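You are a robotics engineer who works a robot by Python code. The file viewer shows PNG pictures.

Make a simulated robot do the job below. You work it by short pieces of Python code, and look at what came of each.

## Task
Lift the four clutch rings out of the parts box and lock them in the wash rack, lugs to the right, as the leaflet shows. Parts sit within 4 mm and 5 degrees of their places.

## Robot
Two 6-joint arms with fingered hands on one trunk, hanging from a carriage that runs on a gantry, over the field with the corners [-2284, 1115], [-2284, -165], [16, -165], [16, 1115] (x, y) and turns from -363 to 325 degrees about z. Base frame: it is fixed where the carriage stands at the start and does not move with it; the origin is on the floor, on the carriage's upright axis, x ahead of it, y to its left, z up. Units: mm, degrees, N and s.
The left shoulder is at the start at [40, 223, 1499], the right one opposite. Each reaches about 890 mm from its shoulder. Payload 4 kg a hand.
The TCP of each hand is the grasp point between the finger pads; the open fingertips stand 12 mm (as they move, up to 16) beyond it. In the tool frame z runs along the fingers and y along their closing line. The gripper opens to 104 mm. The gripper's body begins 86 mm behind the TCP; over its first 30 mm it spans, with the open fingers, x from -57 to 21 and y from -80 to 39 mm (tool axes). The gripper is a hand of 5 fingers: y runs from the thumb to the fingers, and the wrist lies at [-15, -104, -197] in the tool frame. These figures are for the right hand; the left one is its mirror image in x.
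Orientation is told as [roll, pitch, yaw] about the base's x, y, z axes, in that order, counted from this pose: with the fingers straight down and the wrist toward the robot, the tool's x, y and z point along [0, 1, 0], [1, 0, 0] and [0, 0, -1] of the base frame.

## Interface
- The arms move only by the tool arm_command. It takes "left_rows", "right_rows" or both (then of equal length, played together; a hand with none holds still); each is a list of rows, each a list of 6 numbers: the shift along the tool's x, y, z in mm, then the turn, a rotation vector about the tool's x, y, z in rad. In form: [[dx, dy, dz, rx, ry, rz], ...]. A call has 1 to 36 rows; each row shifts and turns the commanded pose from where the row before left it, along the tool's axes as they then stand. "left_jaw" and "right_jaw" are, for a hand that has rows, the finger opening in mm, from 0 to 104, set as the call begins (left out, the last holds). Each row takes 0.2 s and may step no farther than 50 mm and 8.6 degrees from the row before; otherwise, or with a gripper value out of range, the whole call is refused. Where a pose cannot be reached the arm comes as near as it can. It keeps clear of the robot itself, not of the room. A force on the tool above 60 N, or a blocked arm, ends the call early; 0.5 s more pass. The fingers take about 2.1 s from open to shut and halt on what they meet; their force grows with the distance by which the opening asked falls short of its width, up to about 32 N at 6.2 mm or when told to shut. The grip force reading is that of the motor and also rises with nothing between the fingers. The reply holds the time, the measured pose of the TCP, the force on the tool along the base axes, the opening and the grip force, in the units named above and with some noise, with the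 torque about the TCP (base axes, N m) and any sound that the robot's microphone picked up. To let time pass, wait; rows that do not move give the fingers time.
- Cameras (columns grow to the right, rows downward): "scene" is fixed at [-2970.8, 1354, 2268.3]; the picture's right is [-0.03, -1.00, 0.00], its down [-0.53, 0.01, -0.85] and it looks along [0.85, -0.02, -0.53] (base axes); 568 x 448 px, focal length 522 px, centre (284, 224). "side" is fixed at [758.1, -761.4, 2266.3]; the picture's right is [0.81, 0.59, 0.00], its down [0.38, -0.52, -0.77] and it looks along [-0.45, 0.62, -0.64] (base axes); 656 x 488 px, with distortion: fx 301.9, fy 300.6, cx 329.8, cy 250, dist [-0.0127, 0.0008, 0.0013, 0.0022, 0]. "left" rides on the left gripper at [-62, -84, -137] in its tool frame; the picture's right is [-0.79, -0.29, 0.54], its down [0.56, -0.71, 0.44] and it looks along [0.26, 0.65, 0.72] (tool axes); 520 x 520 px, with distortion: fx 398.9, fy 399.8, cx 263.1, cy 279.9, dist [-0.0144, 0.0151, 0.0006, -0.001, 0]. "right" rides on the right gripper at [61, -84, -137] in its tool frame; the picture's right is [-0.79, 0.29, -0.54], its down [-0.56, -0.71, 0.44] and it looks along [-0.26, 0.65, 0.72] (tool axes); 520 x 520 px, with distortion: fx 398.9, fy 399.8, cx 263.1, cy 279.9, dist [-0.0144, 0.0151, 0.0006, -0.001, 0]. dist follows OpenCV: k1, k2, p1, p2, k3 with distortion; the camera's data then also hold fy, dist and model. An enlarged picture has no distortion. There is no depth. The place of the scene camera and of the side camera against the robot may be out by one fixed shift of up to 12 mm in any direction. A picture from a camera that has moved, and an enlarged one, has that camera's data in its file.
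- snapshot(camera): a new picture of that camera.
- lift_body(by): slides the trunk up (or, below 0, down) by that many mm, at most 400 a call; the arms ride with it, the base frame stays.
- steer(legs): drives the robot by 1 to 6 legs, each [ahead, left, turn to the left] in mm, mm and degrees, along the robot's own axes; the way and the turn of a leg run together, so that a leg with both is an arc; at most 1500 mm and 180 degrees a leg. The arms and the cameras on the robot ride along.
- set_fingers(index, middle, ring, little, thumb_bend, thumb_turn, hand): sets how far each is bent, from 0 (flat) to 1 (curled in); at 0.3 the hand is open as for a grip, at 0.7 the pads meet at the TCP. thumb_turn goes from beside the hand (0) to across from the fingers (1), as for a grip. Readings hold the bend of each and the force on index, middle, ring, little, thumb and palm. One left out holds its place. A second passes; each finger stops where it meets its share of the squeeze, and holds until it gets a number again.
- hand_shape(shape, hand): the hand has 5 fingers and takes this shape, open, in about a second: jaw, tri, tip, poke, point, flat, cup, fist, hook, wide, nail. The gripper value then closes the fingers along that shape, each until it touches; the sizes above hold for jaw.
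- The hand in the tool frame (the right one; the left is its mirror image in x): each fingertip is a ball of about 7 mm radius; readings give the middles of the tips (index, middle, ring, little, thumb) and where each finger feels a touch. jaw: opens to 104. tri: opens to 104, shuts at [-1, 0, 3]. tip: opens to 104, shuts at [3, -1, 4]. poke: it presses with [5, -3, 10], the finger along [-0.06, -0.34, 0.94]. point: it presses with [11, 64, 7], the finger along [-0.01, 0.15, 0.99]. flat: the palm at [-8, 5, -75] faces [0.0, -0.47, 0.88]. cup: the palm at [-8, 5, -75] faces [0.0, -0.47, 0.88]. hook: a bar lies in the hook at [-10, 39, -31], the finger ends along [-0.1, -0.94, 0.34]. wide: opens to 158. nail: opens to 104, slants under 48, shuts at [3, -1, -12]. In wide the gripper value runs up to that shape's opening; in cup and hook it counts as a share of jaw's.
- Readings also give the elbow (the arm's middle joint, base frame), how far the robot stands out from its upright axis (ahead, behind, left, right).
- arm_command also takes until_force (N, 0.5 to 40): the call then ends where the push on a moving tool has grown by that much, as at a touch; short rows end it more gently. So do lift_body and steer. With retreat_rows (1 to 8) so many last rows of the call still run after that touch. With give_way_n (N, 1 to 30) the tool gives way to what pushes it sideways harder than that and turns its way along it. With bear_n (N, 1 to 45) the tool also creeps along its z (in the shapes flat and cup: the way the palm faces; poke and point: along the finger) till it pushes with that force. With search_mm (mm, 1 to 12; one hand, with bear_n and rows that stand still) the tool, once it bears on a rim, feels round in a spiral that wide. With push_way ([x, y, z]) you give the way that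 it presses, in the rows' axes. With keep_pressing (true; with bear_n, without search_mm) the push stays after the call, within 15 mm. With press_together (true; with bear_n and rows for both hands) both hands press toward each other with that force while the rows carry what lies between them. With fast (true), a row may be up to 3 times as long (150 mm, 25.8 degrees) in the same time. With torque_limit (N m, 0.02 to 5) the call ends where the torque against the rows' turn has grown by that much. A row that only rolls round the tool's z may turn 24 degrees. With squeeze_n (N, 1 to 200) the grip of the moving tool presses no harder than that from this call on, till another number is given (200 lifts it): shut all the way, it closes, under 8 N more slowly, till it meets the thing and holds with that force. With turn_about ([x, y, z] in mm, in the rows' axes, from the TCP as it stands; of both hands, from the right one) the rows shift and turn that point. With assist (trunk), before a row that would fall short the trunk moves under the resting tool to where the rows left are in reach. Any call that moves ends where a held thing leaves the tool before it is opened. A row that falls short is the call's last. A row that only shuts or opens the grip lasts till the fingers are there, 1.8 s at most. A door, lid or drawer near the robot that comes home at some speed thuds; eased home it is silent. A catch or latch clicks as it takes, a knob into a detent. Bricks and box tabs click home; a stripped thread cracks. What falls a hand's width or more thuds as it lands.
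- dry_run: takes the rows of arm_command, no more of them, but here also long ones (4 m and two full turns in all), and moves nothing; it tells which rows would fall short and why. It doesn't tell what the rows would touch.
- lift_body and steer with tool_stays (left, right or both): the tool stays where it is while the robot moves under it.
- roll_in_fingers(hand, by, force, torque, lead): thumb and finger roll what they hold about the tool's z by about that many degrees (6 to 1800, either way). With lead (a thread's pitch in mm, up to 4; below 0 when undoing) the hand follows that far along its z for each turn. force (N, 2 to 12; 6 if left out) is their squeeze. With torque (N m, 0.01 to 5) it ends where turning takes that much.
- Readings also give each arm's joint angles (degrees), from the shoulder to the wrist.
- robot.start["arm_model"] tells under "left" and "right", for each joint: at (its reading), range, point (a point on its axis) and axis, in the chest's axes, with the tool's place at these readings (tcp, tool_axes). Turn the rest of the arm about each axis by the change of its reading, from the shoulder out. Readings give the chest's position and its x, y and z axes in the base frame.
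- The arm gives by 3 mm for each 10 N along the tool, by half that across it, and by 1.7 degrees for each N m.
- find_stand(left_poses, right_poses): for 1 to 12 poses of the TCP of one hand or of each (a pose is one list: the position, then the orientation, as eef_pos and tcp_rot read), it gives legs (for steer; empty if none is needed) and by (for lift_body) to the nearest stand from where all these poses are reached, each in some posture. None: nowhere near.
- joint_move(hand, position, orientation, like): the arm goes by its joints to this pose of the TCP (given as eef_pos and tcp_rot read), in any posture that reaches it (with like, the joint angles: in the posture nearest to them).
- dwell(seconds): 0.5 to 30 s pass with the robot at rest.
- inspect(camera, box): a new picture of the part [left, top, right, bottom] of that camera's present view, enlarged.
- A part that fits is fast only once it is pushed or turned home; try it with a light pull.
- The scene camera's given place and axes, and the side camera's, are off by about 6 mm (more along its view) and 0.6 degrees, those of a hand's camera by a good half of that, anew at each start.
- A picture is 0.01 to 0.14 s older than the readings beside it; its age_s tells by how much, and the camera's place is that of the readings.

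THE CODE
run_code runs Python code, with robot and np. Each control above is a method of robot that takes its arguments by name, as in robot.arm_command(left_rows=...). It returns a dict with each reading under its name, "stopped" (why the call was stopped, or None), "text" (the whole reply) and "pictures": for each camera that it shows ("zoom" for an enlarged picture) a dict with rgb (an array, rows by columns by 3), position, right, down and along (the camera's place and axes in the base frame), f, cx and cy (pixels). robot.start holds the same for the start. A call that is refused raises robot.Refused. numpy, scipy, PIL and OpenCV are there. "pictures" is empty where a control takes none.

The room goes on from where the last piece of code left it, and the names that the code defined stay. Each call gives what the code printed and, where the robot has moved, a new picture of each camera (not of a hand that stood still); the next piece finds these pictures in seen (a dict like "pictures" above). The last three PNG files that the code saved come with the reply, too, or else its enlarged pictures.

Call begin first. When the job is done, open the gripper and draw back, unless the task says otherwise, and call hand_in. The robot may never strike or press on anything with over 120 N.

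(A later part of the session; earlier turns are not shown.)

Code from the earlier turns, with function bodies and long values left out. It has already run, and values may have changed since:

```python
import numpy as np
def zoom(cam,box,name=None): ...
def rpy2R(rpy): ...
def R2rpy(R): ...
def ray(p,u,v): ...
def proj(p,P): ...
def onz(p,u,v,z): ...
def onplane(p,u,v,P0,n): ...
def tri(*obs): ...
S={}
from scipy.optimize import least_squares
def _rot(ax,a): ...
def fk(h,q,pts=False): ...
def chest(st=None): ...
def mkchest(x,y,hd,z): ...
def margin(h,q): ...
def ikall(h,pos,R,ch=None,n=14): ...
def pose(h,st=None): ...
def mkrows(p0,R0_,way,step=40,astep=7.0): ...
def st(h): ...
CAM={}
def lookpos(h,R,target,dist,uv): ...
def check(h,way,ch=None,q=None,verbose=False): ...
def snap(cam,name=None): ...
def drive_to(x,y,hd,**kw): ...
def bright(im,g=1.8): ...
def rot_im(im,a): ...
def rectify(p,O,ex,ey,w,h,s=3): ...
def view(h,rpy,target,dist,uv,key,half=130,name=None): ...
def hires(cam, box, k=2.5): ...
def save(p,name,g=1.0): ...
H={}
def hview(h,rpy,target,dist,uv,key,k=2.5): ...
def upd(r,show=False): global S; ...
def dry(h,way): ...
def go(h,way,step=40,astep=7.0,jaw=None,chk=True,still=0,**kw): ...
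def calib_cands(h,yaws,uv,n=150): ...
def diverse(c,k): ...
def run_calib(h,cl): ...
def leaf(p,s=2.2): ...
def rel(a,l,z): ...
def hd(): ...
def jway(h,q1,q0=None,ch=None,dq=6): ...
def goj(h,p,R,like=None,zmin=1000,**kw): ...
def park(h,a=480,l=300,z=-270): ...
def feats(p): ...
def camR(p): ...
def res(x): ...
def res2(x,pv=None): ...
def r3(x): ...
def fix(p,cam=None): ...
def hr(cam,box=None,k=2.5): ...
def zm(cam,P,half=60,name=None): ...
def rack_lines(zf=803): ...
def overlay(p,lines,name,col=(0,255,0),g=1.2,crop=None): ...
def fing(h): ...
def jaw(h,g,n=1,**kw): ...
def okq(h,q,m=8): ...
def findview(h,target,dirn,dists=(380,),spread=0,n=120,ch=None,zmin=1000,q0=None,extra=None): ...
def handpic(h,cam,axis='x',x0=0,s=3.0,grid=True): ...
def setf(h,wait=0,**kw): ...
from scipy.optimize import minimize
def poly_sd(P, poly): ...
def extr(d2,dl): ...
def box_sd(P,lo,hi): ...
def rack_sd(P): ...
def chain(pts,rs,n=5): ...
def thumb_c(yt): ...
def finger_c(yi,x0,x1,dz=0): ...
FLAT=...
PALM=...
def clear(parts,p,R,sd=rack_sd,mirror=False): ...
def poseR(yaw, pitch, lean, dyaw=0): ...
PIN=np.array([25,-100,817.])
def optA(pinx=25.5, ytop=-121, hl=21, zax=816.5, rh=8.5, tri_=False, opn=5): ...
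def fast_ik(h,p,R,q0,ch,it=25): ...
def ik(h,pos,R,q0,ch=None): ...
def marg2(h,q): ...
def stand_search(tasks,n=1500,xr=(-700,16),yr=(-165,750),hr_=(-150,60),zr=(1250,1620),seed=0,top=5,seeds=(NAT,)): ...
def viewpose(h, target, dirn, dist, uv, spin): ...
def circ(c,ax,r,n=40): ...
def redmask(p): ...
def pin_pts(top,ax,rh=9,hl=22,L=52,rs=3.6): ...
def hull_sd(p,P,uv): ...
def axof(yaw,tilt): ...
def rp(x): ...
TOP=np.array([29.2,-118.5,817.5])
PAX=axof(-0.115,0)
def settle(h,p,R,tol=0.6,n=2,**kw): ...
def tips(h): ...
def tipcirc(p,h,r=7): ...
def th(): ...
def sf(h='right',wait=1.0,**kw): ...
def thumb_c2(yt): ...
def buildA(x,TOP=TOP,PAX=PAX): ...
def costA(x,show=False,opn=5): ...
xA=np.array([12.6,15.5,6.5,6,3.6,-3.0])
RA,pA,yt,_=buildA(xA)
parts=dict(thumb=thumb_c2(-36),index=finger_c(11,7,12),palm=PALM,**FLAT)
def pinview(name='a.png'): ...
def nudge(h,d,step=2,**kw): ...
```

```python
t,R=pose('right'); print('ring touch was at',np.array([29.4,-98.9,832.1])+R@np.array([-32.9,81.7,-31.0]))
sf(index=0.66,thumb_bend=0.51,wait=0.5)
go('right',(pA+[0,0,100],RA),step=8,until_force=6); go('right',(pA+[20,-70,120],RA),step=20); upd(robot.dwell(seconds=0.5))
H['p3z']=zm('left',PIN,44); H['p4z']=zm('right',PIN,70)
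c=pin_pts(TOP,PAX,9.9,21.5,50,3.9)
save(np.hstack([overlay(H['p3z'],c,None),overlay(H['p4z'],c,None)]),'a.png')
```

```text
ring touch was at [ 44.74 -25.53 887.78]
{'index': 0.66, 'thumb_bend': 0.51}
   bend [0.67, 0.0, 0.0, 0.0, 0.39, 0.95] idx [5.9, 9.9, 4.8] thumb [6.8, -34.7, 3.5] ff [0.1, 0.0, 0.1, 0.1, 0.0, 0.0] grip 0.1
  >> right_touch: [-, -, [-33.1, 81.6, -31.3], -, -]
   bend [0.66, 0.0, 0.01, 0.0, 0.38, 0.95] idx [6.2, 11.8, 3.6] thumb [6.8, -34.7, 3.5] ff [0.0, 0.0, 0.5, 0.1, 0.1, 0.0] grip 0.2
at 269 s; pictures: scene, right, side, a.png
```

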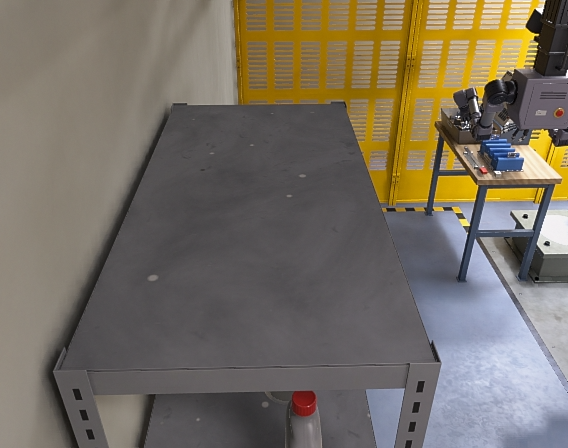

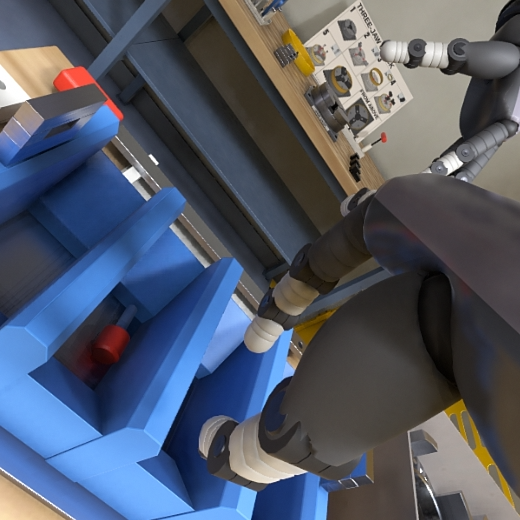

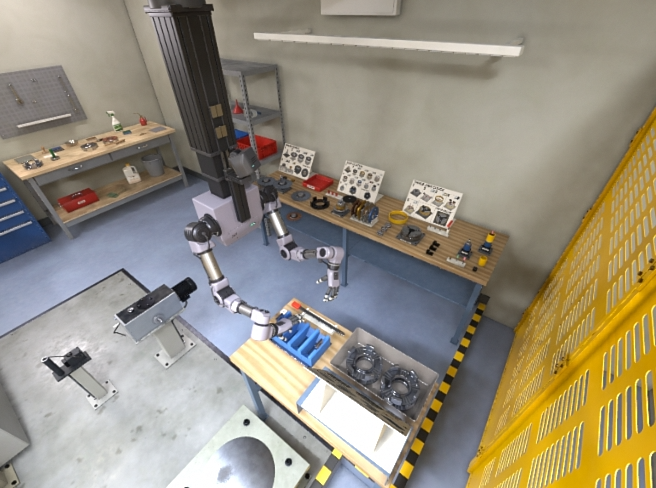

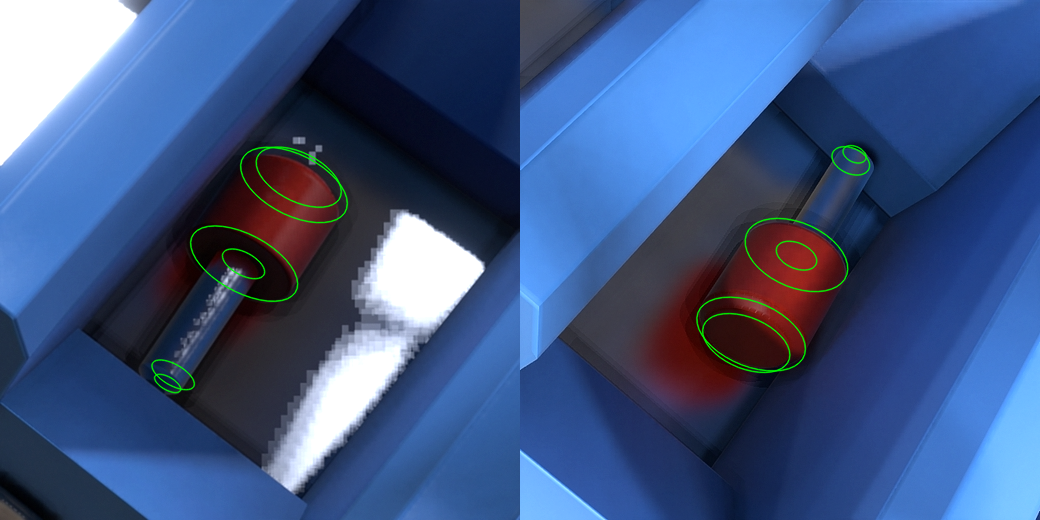

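```python
TOP=np.array([29.3,-117.0,815.7]); PAX=axof(-0.105,0)
c=pin_pts(TOP,PAX,9.7,21.5,50,3.9)
save(np.hstack([overlay(H['p3z'],c,None,g=1.6),overlay(H['p4z'],c,None,g=1.6)]),'a.png')
FLAT['ring'][:,3]+=3; FLAT['middle'][:,3]+=3; FLAT['little'][:,3]+=3
ZF=806
def buildA(x):
    pitch,lean,dyaw,yi,tz,tx=x; R=poseR(90,pitch,lean,dyaw)
    T=TOP-PAX*7.2+[tx,0,tz]
    yt=yi-((21.5+7.2+6.5)-(R@np.array([-0.6,0,0.7]))@PAX)/(R[:,1]@PAX)
    p=T-R@np.array([6.8,yt,3]); I=p+R@np.array([6.2,yi,3.7]); v=I-TOP; v=v-PAX*(v@PAX)
    return R,p,yt,v
def costA(x,show=False):
    R,p,yt,v=buildA(x); parts=dict(thumb=thumb_c2(yt-2),index=finger_c(x[3]+6,7,12),palm=PALM,**FLAT)
    c=clear(parts,p,R); m={k:round(float(a.min()),1) for k,a in c.items()}
    if show: print(np.round(x,1),'p',p,'yt',round(yt,1),'I-axis',v,m)
    allc=np.concatenate(list(c.values()))
    return np.log(np.exp(-allc/1.0).sum())+(np.linalg.norm(v)-10.0)**2*2+max(0,abs(x[5])-3)**2+max(0,abs(x[4])-3.5)**2+max(0,7-x[3])**2*3+0.04*(v[0]-x[5])**2
for x0 in ([15,12,0,7,1,0],[14,15,8,7,3,-3],[14,15,14,7,3,-3],[14,15,-10,7,3,-3],[18,18,5,7,0,-3]):
    s_=minimize(costA,x0,method='Nelder-Mead',options=dict(maxfev=900,initial_simplex=np.vstack([x0,np.array(x0)+np.eye(6)*3]))); print(round(s_.fun,2),end=' '); costA(s_.x,True)
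```

```text
0.27 [13.7 17.3 10.4  7.   1.3 -1.9] p [ 28.77 -96.38 828.66] yt -29.2 I-axis [-3.76 -0.4   9.38] {'thumb': 2.8, 'index': 1.9, 'palm': 9.5, 'middle': 13.8, 'ring': 1.8, 'little': 3.5}
0.27 [13.7 17.3 10.4  7.   1.3 -1.9] p [ 28.77 -96.38 828.66] yt -29.2 I-axis [-3.76 -0.4   9.38] {'thumb': 2.8, 'index': 1.9, 'palm': 9.5, 'middle': 13.8, 'ring': 1.8, 'little': 3.5}
0.27 [13.7 17.3 10.4  7.   1.3 -1.9] p [ 28.77 -96.38 828.66] yt -29.2 I-axis [-3.76 -0.4   9.38] {'thumb': 2.8, 'index': 1.9, 'palm': 9.5, 'middle': 13.8, 'ring': 1.8, 'little': 3.5}
0.27 [13.7 17.3 10.4  7.   1.3 -1.9] p [ 28.77 -96.38 828.66] yt -29.2 I-axis [-3.76 -0.4   9.38] {'thumb': 2.8, 'index': 1.9, 'palm': 9.5, 'middle': 13.8, 'ring': 1.8, 'little': 3.5}
0.27 [13.7 17.3 10.4  7.   1.3 -1.9] p [ 28.77 -96.38 828.66] yt -29.2 I-axis [-3.76 -0.4   9.38] {'thumb': 2.8, 'index': 1.9, 'palm': 9.5, 'middle': 13.8, 'ring': 1.8, 'little': 3.5}
at 269 s; pictures: a.png
```

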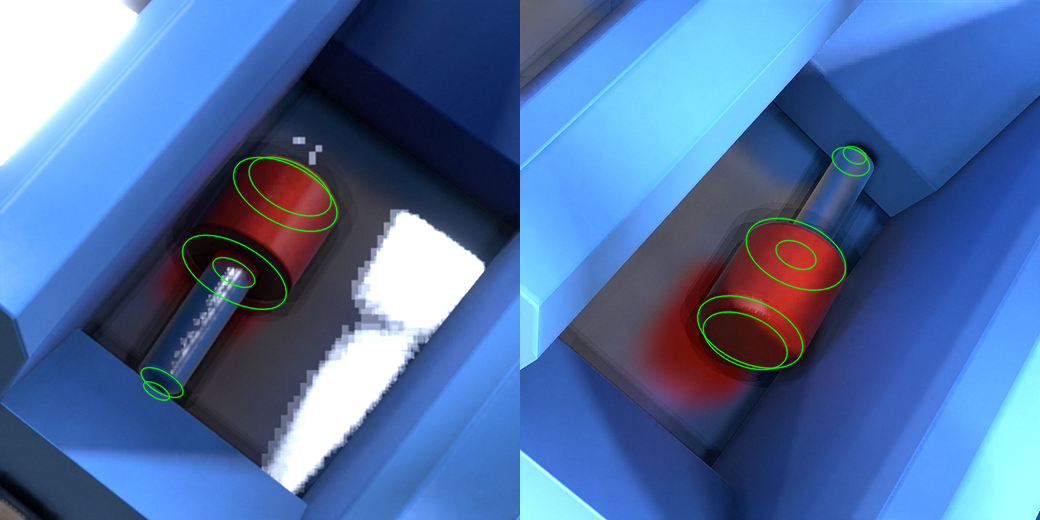

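```python
xA=np.array([13.7,17.0,9.5,7,1.3,-1.9]); costA(xA,True); RA,pA,yt,_=buildA(xA)
print('cam',pA+RA@CAM['right']['p'],rack_sd((pA+RA@CAM['right']['p'])[None]))
sf(index=0.655,thumb_bend=0.545,wait=0.5)
go('right',[(pA+[0,-2,100],RA)],step=20); go('right',[(pA+[0,-2,78],RA)],step=10); settle('right',pA+[0,-2,78],RA)
go('right',(pA+[0,-2,14],RA),step=5,until_force=4,still=2); st('right'); print(tips('right')[[0,4]])
e=pA+[0,-2.5,14]-pose('right')[0]; nudge('right',e*[1,1,0],still=2); print(tips('right')[[0,4]])
nudge('right',[0,0,pA[2]-pose('right')[0][2]],step=1.5,until_force=4,still=2); st('right'); th(); print(tips('right')[[0,4]])
```

```text
[13.7 17.   9.5  7.   1.3 -1.9] p [ 29.22 -96.45 828.62] yt -29.1 I-axis [-3.23 -0.34  9.38] {'thumb': 2.8, 'index': 2.8, 'palm': 9.9, 'middle': 15.4, 'ring': 0.6, 'little': 4.4}
cam [ -50.45 -220.93  919.16] [54.63]
{'index': 0.655, 'thumb_bend': 0.545}
   bend [0.65, 0.0, 0.0, 0.0, 0.39, 0.95] idx [6.7, 14.4, 3.9] thumb [6.4, -29.5, 3.1] ff [0.0, 0.0, 0.1, 0.1, 0.1, 0.1] grip 0.1
   bend [0.65, 0.0, 0.0, 0.0, 0.39, 0.95] idx [6.7, 14.4, 3.9] thumb [6.4, -29.5, 3.1] ff [0.0, 0.0, 0.0, 0.1, 0.0, 0.1] grip 0.1
right t 277.5 pos [29.2, -99.0, 844.1] rpy [-16.8, -13.8, 99.4] F [-0.4, 0.1, 0.3] M [0.01, -0.01, 0.0] gap 28.3 ff [0.0, 0.1, 0.0, 0.0, 0.0, 0.0] q [18.3, -1.3, 0.0, 69.8, 52.0, -83.3, -107.9]
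[[  21.48  -84.73  842.03]
 [  28.53 -126.98  832.38]]
[[  21.28  -84.73  842.03]
 [  28.33 -126.98  832.38]]
  >> right_touch: [[17.8, 31.4, -54.9], -, -, -, [7.6, -47.9, -11.9]]
right t 281.3 pos [29.2, -97.9, 828.8] rpy [-16.8, -13.8, 99.4] F [0.2, -0.4, 1.3] M [0.0, 0.01, -0.02] gap 28.1 ff [0.4, 0.0, 0.1, 0.0, 0.6, 0.0] q [19.3, -1.3, 0.0, 65.5, 52.3, -81.2, -110.5]
   bend [0.66, 0.0, 0.0, 0.0, 0.42, 0.96] idx [6.7, 12.4, 3.5] thumb [6.4, -29.3, 2.4] ff [0.4, 0.0, 0.1, 0.0, 0.6, 0.0] grip 0.5
[[  21.7   -85.66  826.62]
 [  28.33 -125.88  817.78]]
at 281 s; pictures: scene, right, side
```

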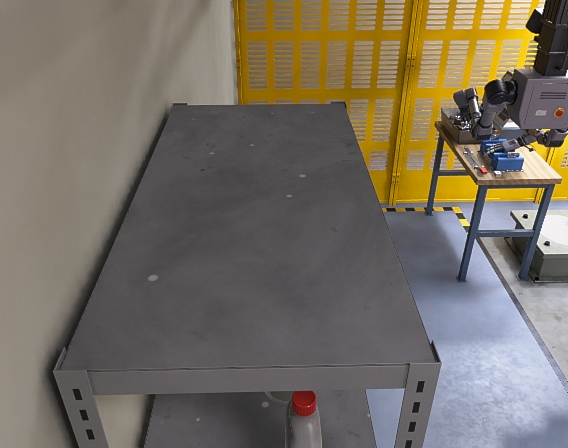

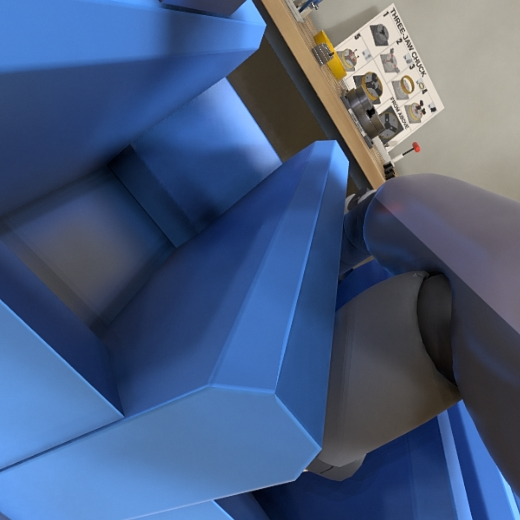

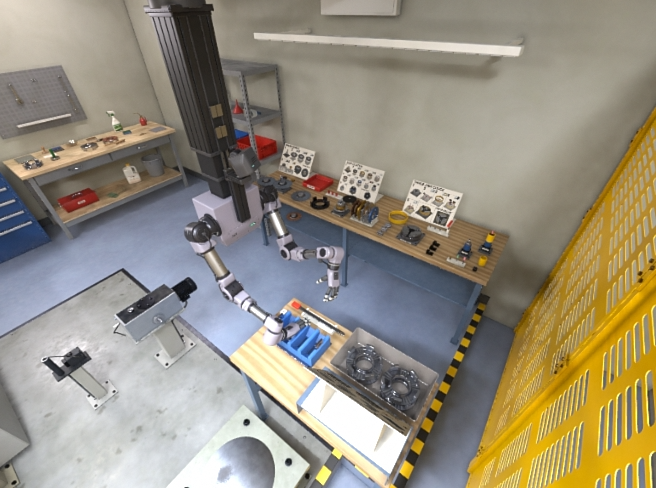

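```python
nudge('right',[0.8,2.0,-1.6],step=1,until_force=4,still=2); st('right'); th(); print(tips('right')[[0,4]].ravel())
for i_ in (0.675,0.69,0.70,0.71,0.72):
    sf(index=i_,wait=0); print(tips('right')[[0,4]].ravel(),S['right_contact_force'])
    ff=S['right_finger forces']
    if min(ff[0],ff[4])>2.5: break
```

```text
STOPPED stopped in row 5 (right hand): the force on the tool changed by as much as was asked; the commanded pose now lies on the row's line, as far along as the tool got
  >> right_touch: [-, -, [-38.7, 80.5, -33.4], -, -]
  >> stopped in row 5 (right hand): the force on the tool changed by as much as was asked; the commanded pose now lies on the row's line, as far along as the tool got
right t 283.4 pos [30.7, -95.6, 826.9] rpy [-16.9, -13.9, 99.6] F [-0.5, 0.1, 0.4] M [0.0, -0.03, 0.03] gap 28.8 ff [0.1, 0.0, 0.4, 0.0, 0.0, 0.0] q [19.7, -1.5, 0.0, 64.9, 52.2, -81.0, -110.8]
   bend [0.65, 0.0, 0.02, 0.0, 0.47, 0.97] idx [7.5, 14.3, 4.1] thumb [5.0, -30.3, 1.0] ff [0.1, 0.0, 0.4, 0.0, 0.0, 0.0] grip 0.3
[  22.24  -81.47  824.41   31.08 -124.78  817.28]
{'index': 0.675}
   bend [0.67, 0.0, 0.0, 0.0, 0.48, 0.96] idx [5.4, 10.4, 4.0] thumb [6.3, -30.0, 1.0] ff [0.0, 0.0, 0.1, 0.0, 0.1, 0.0] grip 0.1
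[  25.28  -85.32  824.25   30.09 -124.93  817.15] [-1.1, -0.3, -0.1]
  >> right_touch: [-, -, [-36.6, 78.8, -31.9], -, -]
{'index': 0.69}
   bend [0.69, 0.0, 0.0, 0.0, 0.46, 0.96] idx [6.1, 7.7, 4.7] thumb [6.3, -30.0, 1.0] ff [0.0, 0.0, 2.3, 0.1, 0.0, 0.0] grip 0.7
[  25.41  -85.46  824.     30.39 -122.55  818.12] [-1.6, 0.9, 2.6]
{'index': 0.7}
   bend [0.69, 0.0, 0.0, 0.0, 0.47, 0.96] idx [6.1, 7.7, 4.7] thumb [6.3, -30.0, 1.0] ff [0.2, 0.1, 0.1, 0.1, 0.1, 0.1] grip 0.5
[  25.11  -87.78  823.96   30.04 -124.91  818.29] [0.2, 0.1, 0.0]
  >> right_touch: [[5.4, 1.4, 5.1], -, -, -, [6.5, -24.8, 5.1]]
{'index': 0.71}
   bend [0.71, 0.0, 0.0, 0.0, 0.49, 0.96] idx [5.5, 4.5, 3.3] thumb [7.1, -30.6, 0.8] ff [1.9, 0.0, 0.1, 0.0, 0.7, 0.1] grip 1.0
[  25.95  -91.07  824.96   29.42 -125.51  818.4 ] [-0.7, 0.0, 1.8]
  >> right_touch: [[5.6, -0.1, 3.7], -, -, -, [5.1, -24.0, 2.2]]
{'index': 0.72}
   bend [0.72, 0.0, 0.0, 0.0, 0.5, 0.95] idx [6.9, 3.5, 2.0] thumb [7.5, -30.1, -0.4] ff [4.2, 0.0, 0.0, 0.0, 2.9, 0.0] grip 3.3
[  24.35  -92.61  825.54   28.56 -125.5   819.52] [-0.4, 0.1, 1.4]
at 290 s; pictures: scene, right, side
```

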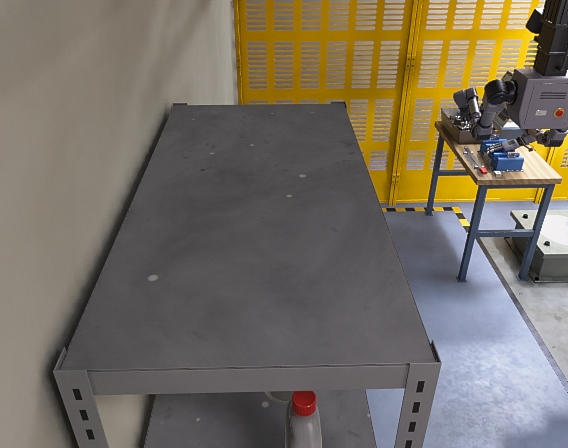

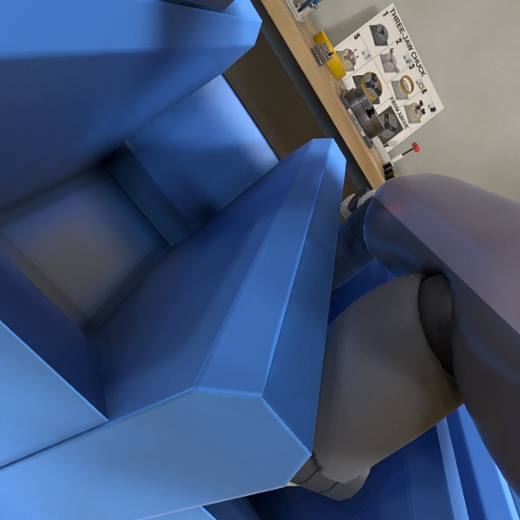

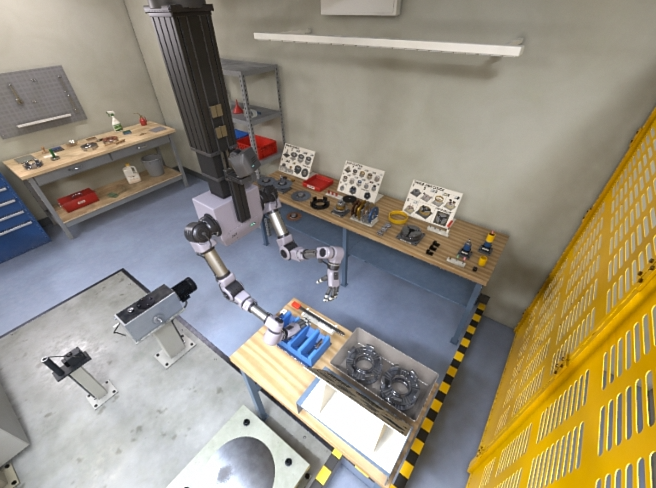

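```python
nudge('right',[-1.5,-1,7],step=1.2,still=2); st('right'); th(); print(tips('right')[[0,4]].ravel())
nudge('right',[-2,0,20],step=3,still=2); st('right'); th(); print(tips('right')[[0,4]].ravel())
pinview()
```

```text
>> right_touch: [[5.5, -3.9, 1.4], -, -, -, [6.7, -26.2, 1.0]]
right t 291.5 pos [30.1, -97.4, 834.1] rpy [-16.9, -13.9, 99.5] F [0.1, -0.5, -0.2] M [0.03, 0.0, -0.04] gap 17.4 ff [3.9, 0.0, 0.0, 0.1, 3.5, 0.0] q [19.1, -1.4, 0.0, 66.9, 52.1, -81.9, -109.5]
   bend [0.73, 0.0, 0.0, 0.0, 0.5, 0.95] idx [6.3, 0.6, 1.3] thumb [5.8, -32.0, -1.4] ff [3.9, 0.0, 0.0, 0.1, 3.5, 0.0] grip 3.4
[  24.31  -97.03  831.26   29.34 -128.94  826.08]
STOPPED stopped in row 8 (right hand): the held thing left the tool; the commanded pose is now the measured one
  >> stopped in row 8 (right hand): the held thing left the tool; the commanded pose is now the measured one
right t 293.4 pos [27.5, -98.2, 851.0] rpy [-16.9, -13.9, 99.5] F [0.2, 0.0, -0.5] M [0.01, 0.03, -0.01] gap 15.5 ff [0.0, 0.0, 0.0, 0.0, 0.0, 0.0] q [17.6, -1.5, 0.0, 72.3, 51.6, -84.3, -106.4]
   bend [0.72, 0.0, 0.0, 0.0, 0.5, 0.96] idx [6.0, 3.8, 1.5] thumb [6.3, -27.5, -1.0] ff [0.0, 0.0, 0.0, 0.0, 0.0, 0.0] grip 0.0
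[  21.53  -94.68  848.83   25.64 -125.36  843.54]
at 293 s; pictures: scene, right, side, a.png
```

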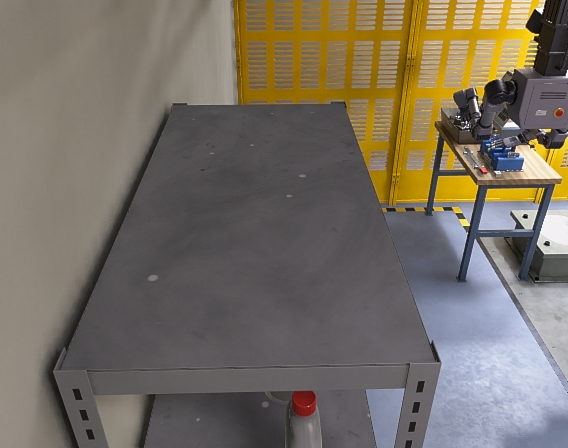

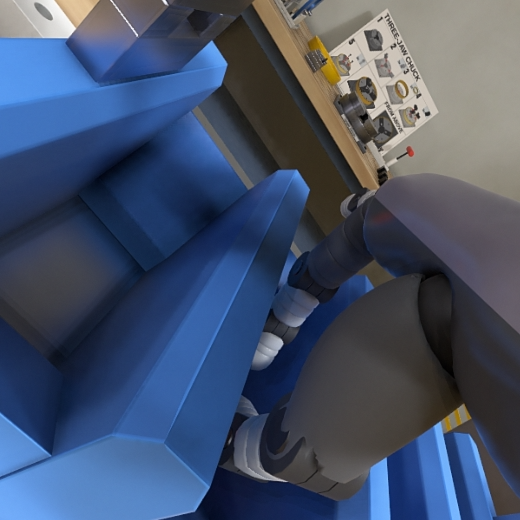

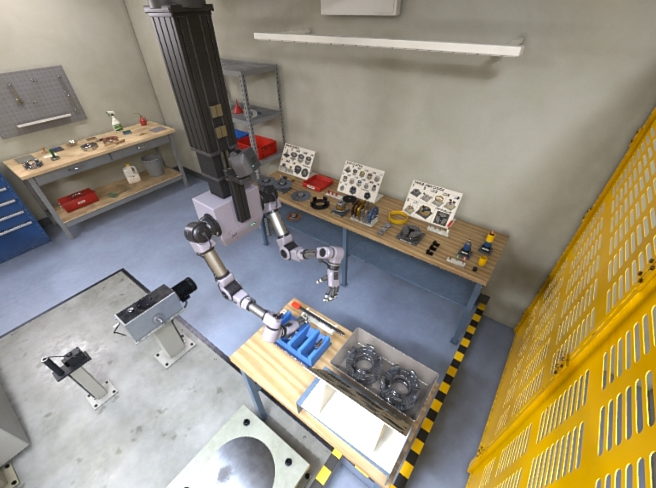

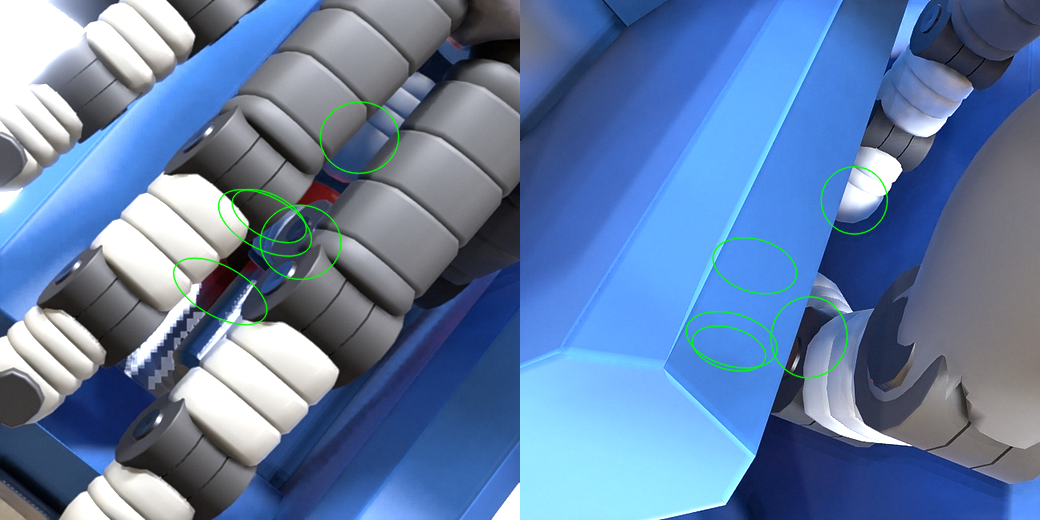

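```python
go('right',(pA+[-3,0,100],RA),step=8,until_force=6); go('right',(pA+[35,-70,125],RA),step=20); upd(robot.dwell(seconds=0.5))
H['p3z']=zm('left',PIN,44); H['p4z']=zm('right',PIN,70)
save(np.hstack([bright(H['p3z']['rgb'],1.5),bright(H['p4z']['rgb'],1.5)]),'a.png')
```

```text
at 299 s; pictures: scene, right, side, a.png
```

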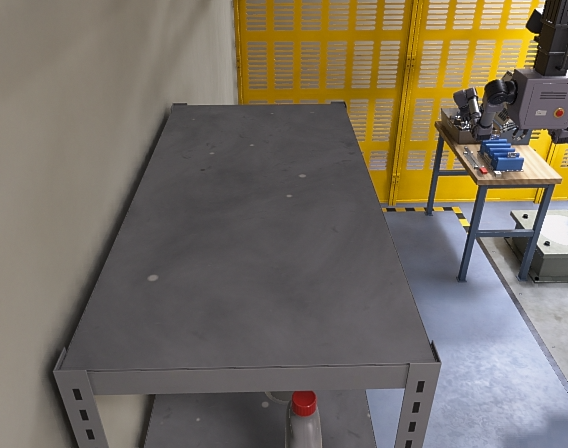

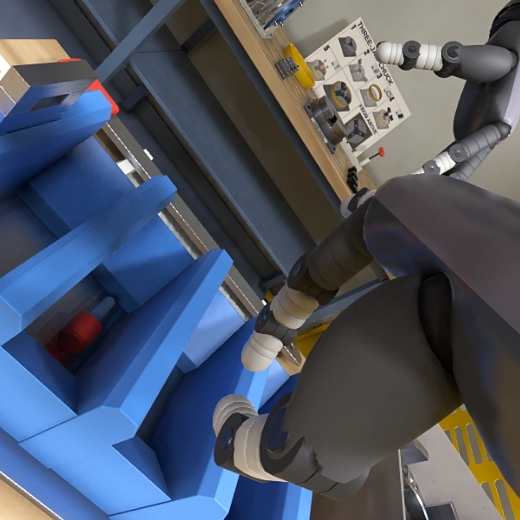

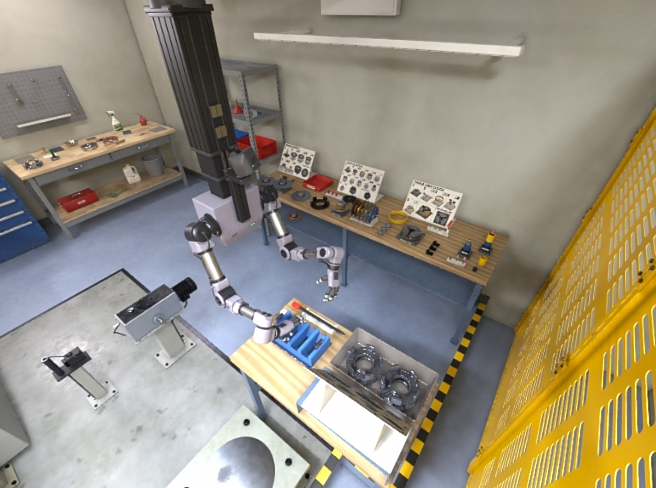

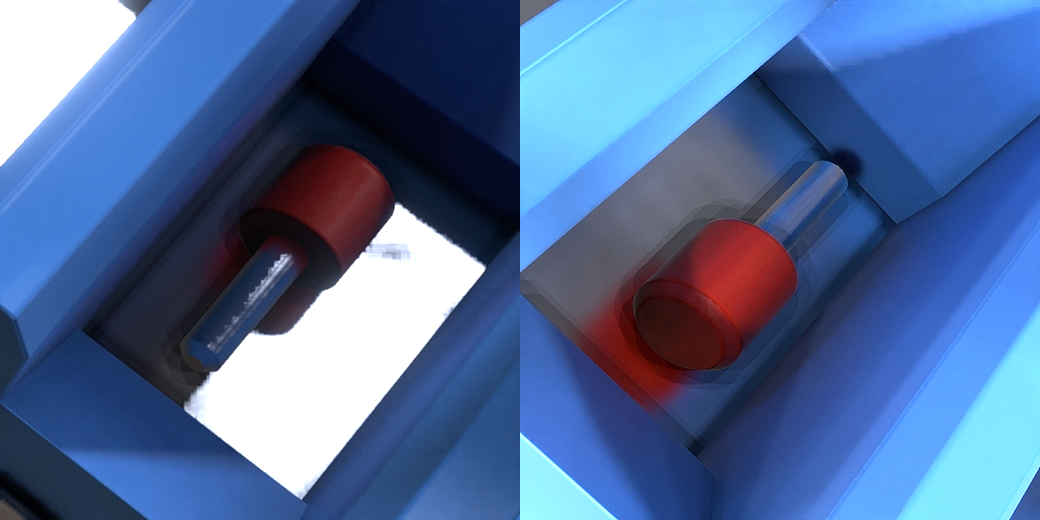

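```python
def fitpin(oh,os_,x0,z=815.7):
    def rp(x):
        ax=axof(x[2]/50,0); c=pin_pts(np.array([x[0],x[1],z if z else x[3]]),ax,9.7,21.5,50,3.9); r=[]
        for p,uv in oh: r.append(hull_sd(p,np.vstack(c[:3]),uv)*420/p['f'])
        for p,uv in os_: r.append(hull_sd(p,np.vstack(c[3:]),uv)*420/p['f'])
        return np.concatenate(r)
    n=len(x0); s_=least_squares(rp,x0,jac=lambda x:np.stack([(rp(x+np.eye(n)[i]*.1)-rp(x-np.eye(n)[i]*.1))/.2 for i in range(n)],1))
    print(s_.x,np.sqrt(np.mean(s_.fun**2))); return np.array([s_.x[0],s_.x[1],z if z else s_.x[3]]),axof(s_.x[2]/50,0)
TOP,PAX=fitpin([(H['p3z'],[(241,216),(275,180),(305,150),(335,145),(370,158),(393,190),(393,214),(365,248),(336,281)]),(H['p4z'],[(113,305),(150,263),(192,226),(225,219),(258,231),(277,260),(274,288),(245,324),(215,361),(175,369),(135,350)])],
 [(H['p3z'],[(268,238),(225,290),(186,341),(190,362),(208,371),(222,366),(262,320),(305,262)]),(H['p4z'],[(236,222),(265,190),(293,163),(312,162),(327,176),(326,196),(295,228),(270,250)])],[20,-125,0,816],z=None)
print(TOP,PAX)
def costA(x,show=False):
    R,p,yt,v=buildA(x); parts=dict(thumb=thumb_c2(yt-1),index=finger_c(x[3]+4,7,12),palm=PALM,**FLAT)
    c=clear(parts,p,R); c['index']=c['index']-2.5; c['thumb']=c['thumb']-2; m={k:round(float(a.min()),1) for k,a in c.items()}
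    u=v[[0,2]]/np.linalg.norm(v[[0,2]]); tv=np.array([x[5],x[4]])
    if show: print(np.round(x,1),'p',p,'yt',round(yt,1),'I-axis',v,m)
    allc=np.concatenate(list(c.values()))
    return np.log(np.exp(-allc/1.0).sum())+(np.linalg.norm(v)-10.9)**2*3+0.3*np.sum((tv-u*5.5)**2)+max(0,8-x[3])**2*3
T0,A0=TOP.copy(),PAX.copy()
for top in ([T0[0],T0[1],815.7],[20,-117,815.7],[24,-117,815.7],[28.5,-117,815.7]):
    TOP=np.array(top); best=None
    for x0 in ([12,14,8,8,4,-2],[12,12,-5,8,4,2]):
        s_=minimize(costA,x0,method='Nelder-Mead',options=dict(maxfev=900,initial_simplex=np.vstack([x0,np.array(x0)+np.eye(6)*3])))
        print(top,round(s_.fun,2),end=' '); costA(s_.x,True)
TOP=T0
```

```text
[  21.5  -125.62   -0.01  816.71] 0.6908635458393824
[  21.5  -125.62  816.71] [-0.  1.  0.]
[np.float64(21.498376369711185), np.float64(-125.62112966299065), 815.7] 5.56 [ 8.8 13.9  7.1  8.   4.7 -1.6] p [  22.42 -105.56  829.18] yt -27.8 I-axis [-5.23 -0.    9.68] {'thumb': -1.5, 'index': -3.8, 'palm': 11.3, 'middle': 8.3, 'ring': -3.7, 'little': -1.8}
[np.float64(21.498376369711185), np.float64(-125.62112966299065), 815.7] 7.77 [10.9 12.  -3.1  8.   4.   1.7] p [  30.64 -106.63  829.25] yt -27.9 I-axis [ 4.33  0.   10.23] {'thumb': -2.2, 'index': 4.0, 'palm': 15.9, 'middle': -5.8, 'ring': -5.5, 'little': 15.9}
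[20, -117, 815.7] 3.73 [ 9.7 12.6  5.7  8.   4.9 -0.8] p [ 22.48 -97.11 829.66] yt -27.8 I-axis [-3.59 -0.   10.4 ] {'thumb': 1.6, 'index': -2.3, 'palm': 12.7, 'middle': 14.2, 'ring': -2.3, 'little': 0.9}
[20, -117, 815.7] 5.98 [10.5  8.6 -3.2  7.9  4.2  1.9] p [ 29.64 -97.94 828.87] yt -27.8 I-axis [ 4.55  0.   10.11] {'thumb': 4.0, 'index': 5.3, 'palm': 18.4, 'middle': -4.0, 'ring': -4.4, 'little': 13.9}
[24, -117, 815.7] 3.25 [ 9.4 15.1  6.6  7.9  4.8 -1.2] p [ 25.54 -97.06 829.61] yt -27.8 I-axis [-4.44 -0.   10.09] {'thumb': 1.9, 'index': -1.4, 'palm': 11.4, 'middle': 13.9, 'ring': -1.8, 'little': 1.7}
[24, -117, 815.7] 5.01 [10.7 13.5 -2.7  7.9  4.2  1.7] p [ 32.84 -97.96 829.51] yt -27.9 I-axis [ 4.09  0.   10.32] {'thumb': 2.9, 'index': 1.7, 'palm': 15.7, 'middle': -2.9, 'ring': -3.4, 'little': 16.8}
[28.5, -117, 815.7] 3.01 [ 9.  17.8  7.4  7.9  4.5 -1.6] p [ 28.96 -97.01 829.46] yt -27.8 I-axis [-5.38 -0.    9.65] {'thumb': 1.7, 'index': -1.2, 'palm': 9.8, 'middle': 13.2, 'ring': -1.6, 'little': 2.5}
[28.5, -117, 815.7] 3.13 [10.4 19.2  3.4  7.9  5.  -0.1] p [ 32.2  -97.49 830.68] yt -27.8 I-axis [-1.45 -0.   10.97] {'thumb': -0.0, 'index': 2.2, 'palm': 10.2, 'middle': 7.9, 'ring': -1.8, 'little': 10.3}
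at 299 s; pictures: none, as the robot has not moved
```

```python
PAX=np.array([0,1.,0])
sf(index=0.66,thumb_bend=0.50,thumb_turn=0.95,wait=0.5)
Rp=poseR(90,10.5,12.5,5.0)
def handpose_for_thumb(T,R): return np.array(T)-R@np.array(S['right_fingertips'][4])
def parts_now():
    f=S['right_fingertips']; return dict(thumb=thumb_c2(f[4][1]),index=finger_c(f[0][1],7,12),palm=PALM,**FLAT)
path=[(21.3,-131,900),(21.3,-133,845),(21.3,-134,832),(21.3,-133.5,824),(21.3,-129,823),(21.3,-125,823)]
for T in path:
    p=handpose_for_thumb(T,Rp); print(T,{k:round(float(v.min()),1) for k,v in clear(parts_now(),p,Rp).items()},'idx',p+Rp@np.array(S['right_fingertips'][0]))
```

```text
{'index': 0.66, 'thumb_bend': 0.5, 'thumb_turn': 0.95}
   bend [0.66, 0.0, 0.0, 0.0, 0.33, 0.95] idx [6.7, 12.5, 3.8] thumb [6.0, -40.6, 3.2] ff [0.1, 0.0, 0.0, 0.0, 0.0, 0.0] grip 0.0
   bend [0.66, 0.0, 0.0, 0.0, 0.33, 0.95] idx [6.7, 12.5, 3.8] thumb [5.7, -44.0, 4.1] ff [0.1, 0.1, 0.0, 0.1, 0.0, 0.1] grip 0.2
(21.3, -131, 900) {'thumb': 20.8, 'index': 30.5, 'palm': 93.6, 'middle': 70.7, 'ring': 71.2, 'little': 79.3} idx [ 15.42 -75.76 910.37]
(21.3, -133, 845) {'thumb': 11.3, 'index': 8.5, 'palm': 40.5, 'middle': 30.6, 'ring': 23.3, 'little': 25.4} idx [ 15.42 -77.76 855.37]
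(21.3, -134, 832) {'thumb': 8.8, 'index': 4.5, 'palm': 27.7, 'middle': 22.9, 'ring': 12.5, 'little': 13.5} idx [ 15.42 -78.76 842.37]
(21.3, -133.5, 824) {'thumb': 4.3, 'index': 3.1, 'palm': 19.9, 'middle': 19.2, 'ring': 6.0, 'little': 7.2} idx [ 15.42 -78.26 834.37]
(21.3, -129, 823) {'thumb': 6.3, 'index': 2.5, 'palm': 18.9, 'middle': 20.0, 'ring': 7.5, 'little': 7.8} idx [ 15.42 -73.76 833.37]
(21.3, -125, 823) {'thumb': 6.3, 'index': 2.5, 'palm': 18.9, 'middle': 21.3, 'ring': 9.6, 'little': 9.3} idx [ 15.42 -69.76 833.37]
at 300 s; pictures: scene, right, side
```

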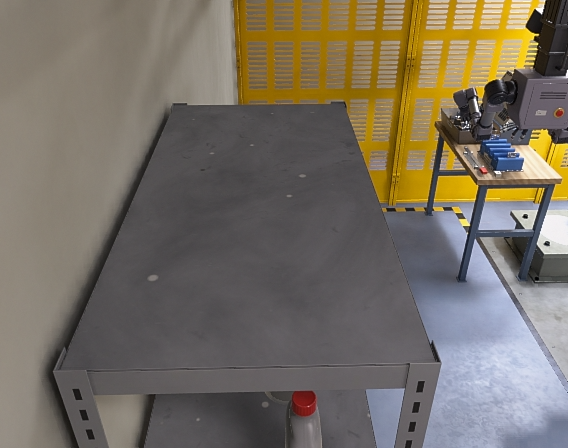

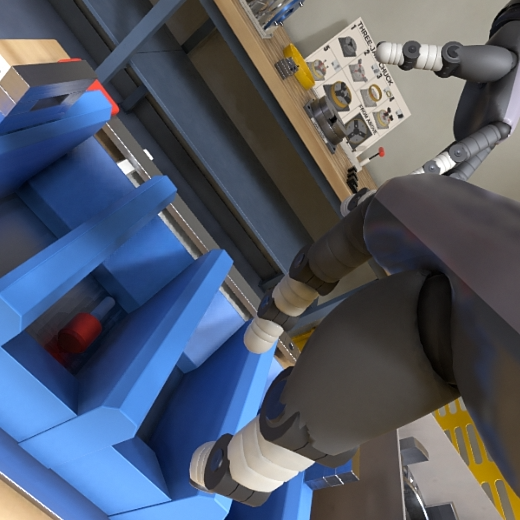

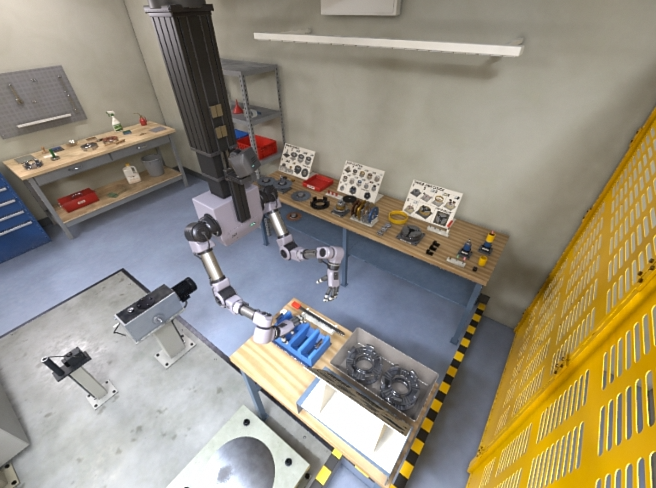

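```python
nudge('right',[0,0,30],step=15)
upd(robot.hand_shape(shape='jaw',hand='right')); upd(robot.dwell(seconds=1))
sf(middle=0,ring=0,little=0,index=0.655,thumb_bend=0.535,thumb_turn=0.95,wait=2)
for T in path:
    p=handpose_for_thumb(T,Rp); print(T,{k:round(float(v.min()),1) for k,v in clear(parts_now(),p,Rp).items()},'idx',p+Rp@np.array(S['right_fingertips'][0]))
```

```text
{'middle': 0, 'ring': 0, 'little': 0, 'index': 0.655, 'thumb_bend': 0.535, 'thumb_turn': 0.95}
   bend [0.65, 0.06, 0.0, 0.15, 0.47, 0.95] idx [6.8, 14.3, 4.1] thumb [7.3, -31.2, 2.5] ff [0.0, 0.0, 0.1, 0.0, 0.0, 0.0] grip 0.0
   bend [0.65, 0.0, 0.0, 0.0, 0.42, 0.95] idx [6.8, 14.3, 4.1] thumb [7.3, -31.2, 2.5] ff [0.1, 0.1, 0.0, 0.0, 0.1, 0.0] grip 0.1
(21.3, -131, 900) {'thumb': 18.6, 'index': 26.5, 'palm': 92.0, 'middle': 61.7, 'ring': 64.0, 'little': 75.9} idx [ 18.21 -86.1  906.86]
(21.3, -133, 845) {'thumb': 9.4, 'index': 10.1, 'palm': 37.6, 'middle': 21.3, 'ring': 13.1, 'little': 22.9} idx [ 18.21 -88.1  851.86]
(21.3, -134, 832) {'thumb': 8.2, 'index': 6.4, 'palm': 25.0, 'middle': 14.8, 'ring': 2.1, 'little': 11.9} idx [ 18.21 -89.1  838.86]
(21.3, -133.5, 824) {'thumb': 3.2, 'index': 4.0, 'palm': 17.4, 'middle': 11.3, 'ring': -4.0, 'little': 6.7} idx [ 18.21 -88.6  830.86]
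(21.3, -129, 823) {'thumb': 5.9, 'index': 3.7, 'palm': 16.5, 'middle': 12.2, 'ring': -2.0, 'little': 6.1} idx [ 18.21 -84.1  829.86]
(21.3, -125, 823) {'thumb': 6.9, 'index': 3.7, 'palm': 16.5, 'middle': 13.3, 'ring': -0.3, 'little': 6.2} idx [ 18.21 -80.1  829.86]
at 307 s; pictures: scene, right, side
```

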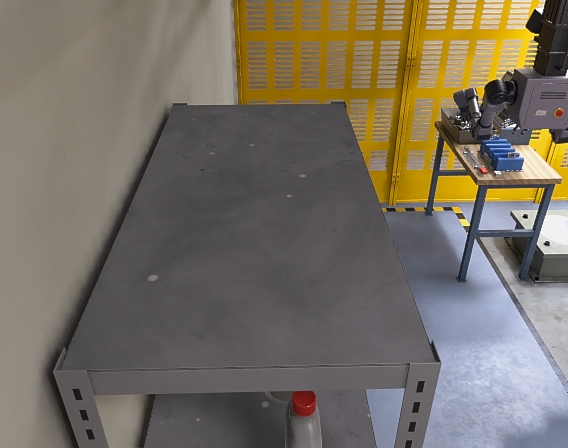

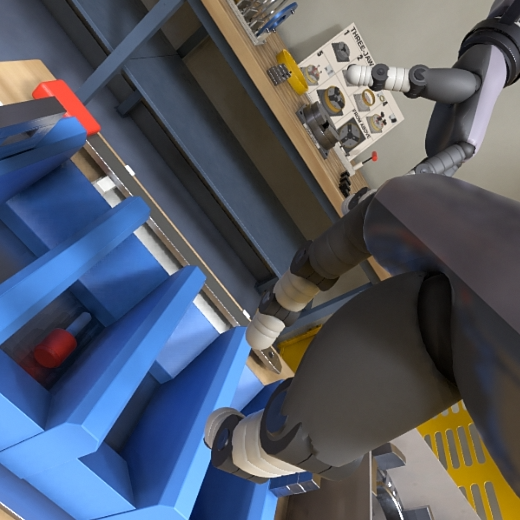

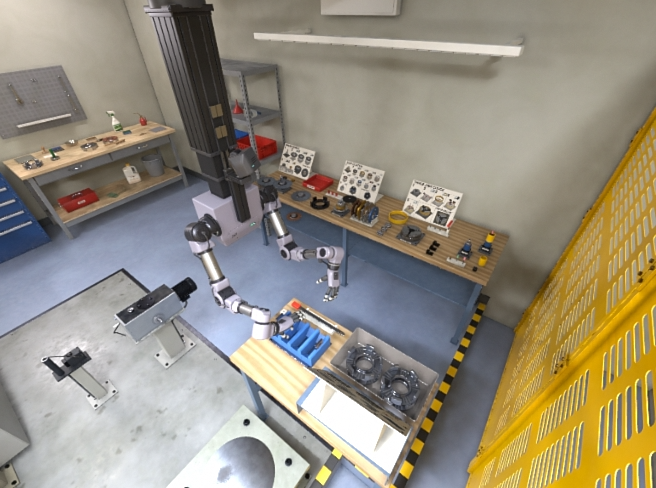

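```python
Rp=poseR(90,12.5,13.5,7.0)
path=[(21.5,-131,905),(21.5,-133,845),(21.5,-134,832),(21.5,-133.5,824.5),(21.5,-130,822.5),(21.5,-124.5,822.5)]
for T in path:
    p=handpose_for_thumb(T,Rp); print(T,{k:round(float(v.min()),1) for k,v in clear(parts_now(),p,Rp).items()},'idx',p+Rp@np.array(S['right_fingertips'][0]))
W=[(handpose_for_thumb(T,Rp),Rp) for T in path]
go('right',W[0],step=15); settle('right',*W[0])
go('right',W[1],step=5,until_force=4,still=1); print(tips('right')[[0,4]].ravel())
go('right',W[2:],step=1.5,until_force=4,still=2); st('right'); print(tips('right')[[0,4]].ravel())
nudge('right',[0,-3,4],step=2); nudge('right',[0,0,85],step=10); go('right',(pA+[35,-70,125],RA),step=20); upd(robot.dwell(seconds=0.5))
H['p3z']=zm('left',PIN,44); H['p4z']=zm('right',PIN,70)
TOP=np.array([21.5,-117,816]); c=pin_pts(TOP,PAX,9.7,21.5,50,3.9)
save(np.hstack([overlay(H['p3z'],c,None,g=1.6),overlay(H['p4z'],c,None,g=1.6)]),'a.png')
```

```text
(21.5, -131, 905) {'thumb': 21.3, 'index': 31.8, 'palm': 95.9, 'middle': 71.2, 'ring': 73.3, 'little': 84.6} idx [ 16.9  -86.5  913.44]
(21.5, -133, 845) {'thumb': 9.1, 'index': 8.8, 'palm': 37.5, 'middle': 25.9, 'ring': 16.2, 'little': 25.5} idx [ 16.9  -88.5  853.44]
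(21.5, -134, 832) {'thumb': 8.2, 'index': 4.7, 'palm': 24.8, 'middle': 19.2, 'ring': 5.2, 'little': 13.3} idx [ 16.9  -89.5  840.44]
(21.5, -133.5, 824.5) {'thumb': 3.4, 'index': 3.0, 'palm': 17.6, 'middle': 16.1, 'ring': -0.3, 'little': 6.9} idx [ 16.9  -89.   832.94]
(21.5, -130, 822.5) {'thumb': 4.6, 'index': 2.1, 'palm': 15.7, 'middle': 16.2, 'ring': 0.2, 'little': 5.4} idx [ 16.9  -85.5  830.94]
(21.5, -124.5, 822.5) {'thumb': 6.1, 'index': 2.1, 'palm': 15.7, 'middle': 17.7, 'ring': 3.3, 'little': 5.4} idx [ 16.9  -80.   830.94]
[  16.52  -88.31  854.27   20.96 -132.86  845.98]
  >> right_touch: [[17.8, 31.1, -46.1], -, -, -, -]
right t 318.6 pos [24.5, -93.7, 833.0] rpy [-13.7, -12.8, 96.8] F [-0.7, -0.8, 0.6] M [-0.01, 0.02, 0.01] gap 29.7 ff [0.3, 0.0, 0.1, 0.1, 0.0, 0.0] q [18.3, -2.6, 0.0, 68.6, 49.1, -82.4, -105.1]
[  17.11  -79.29  830.71   21.54 -123.77  822.03]
at 324 s; pictures: scene, right, side, a.png
```

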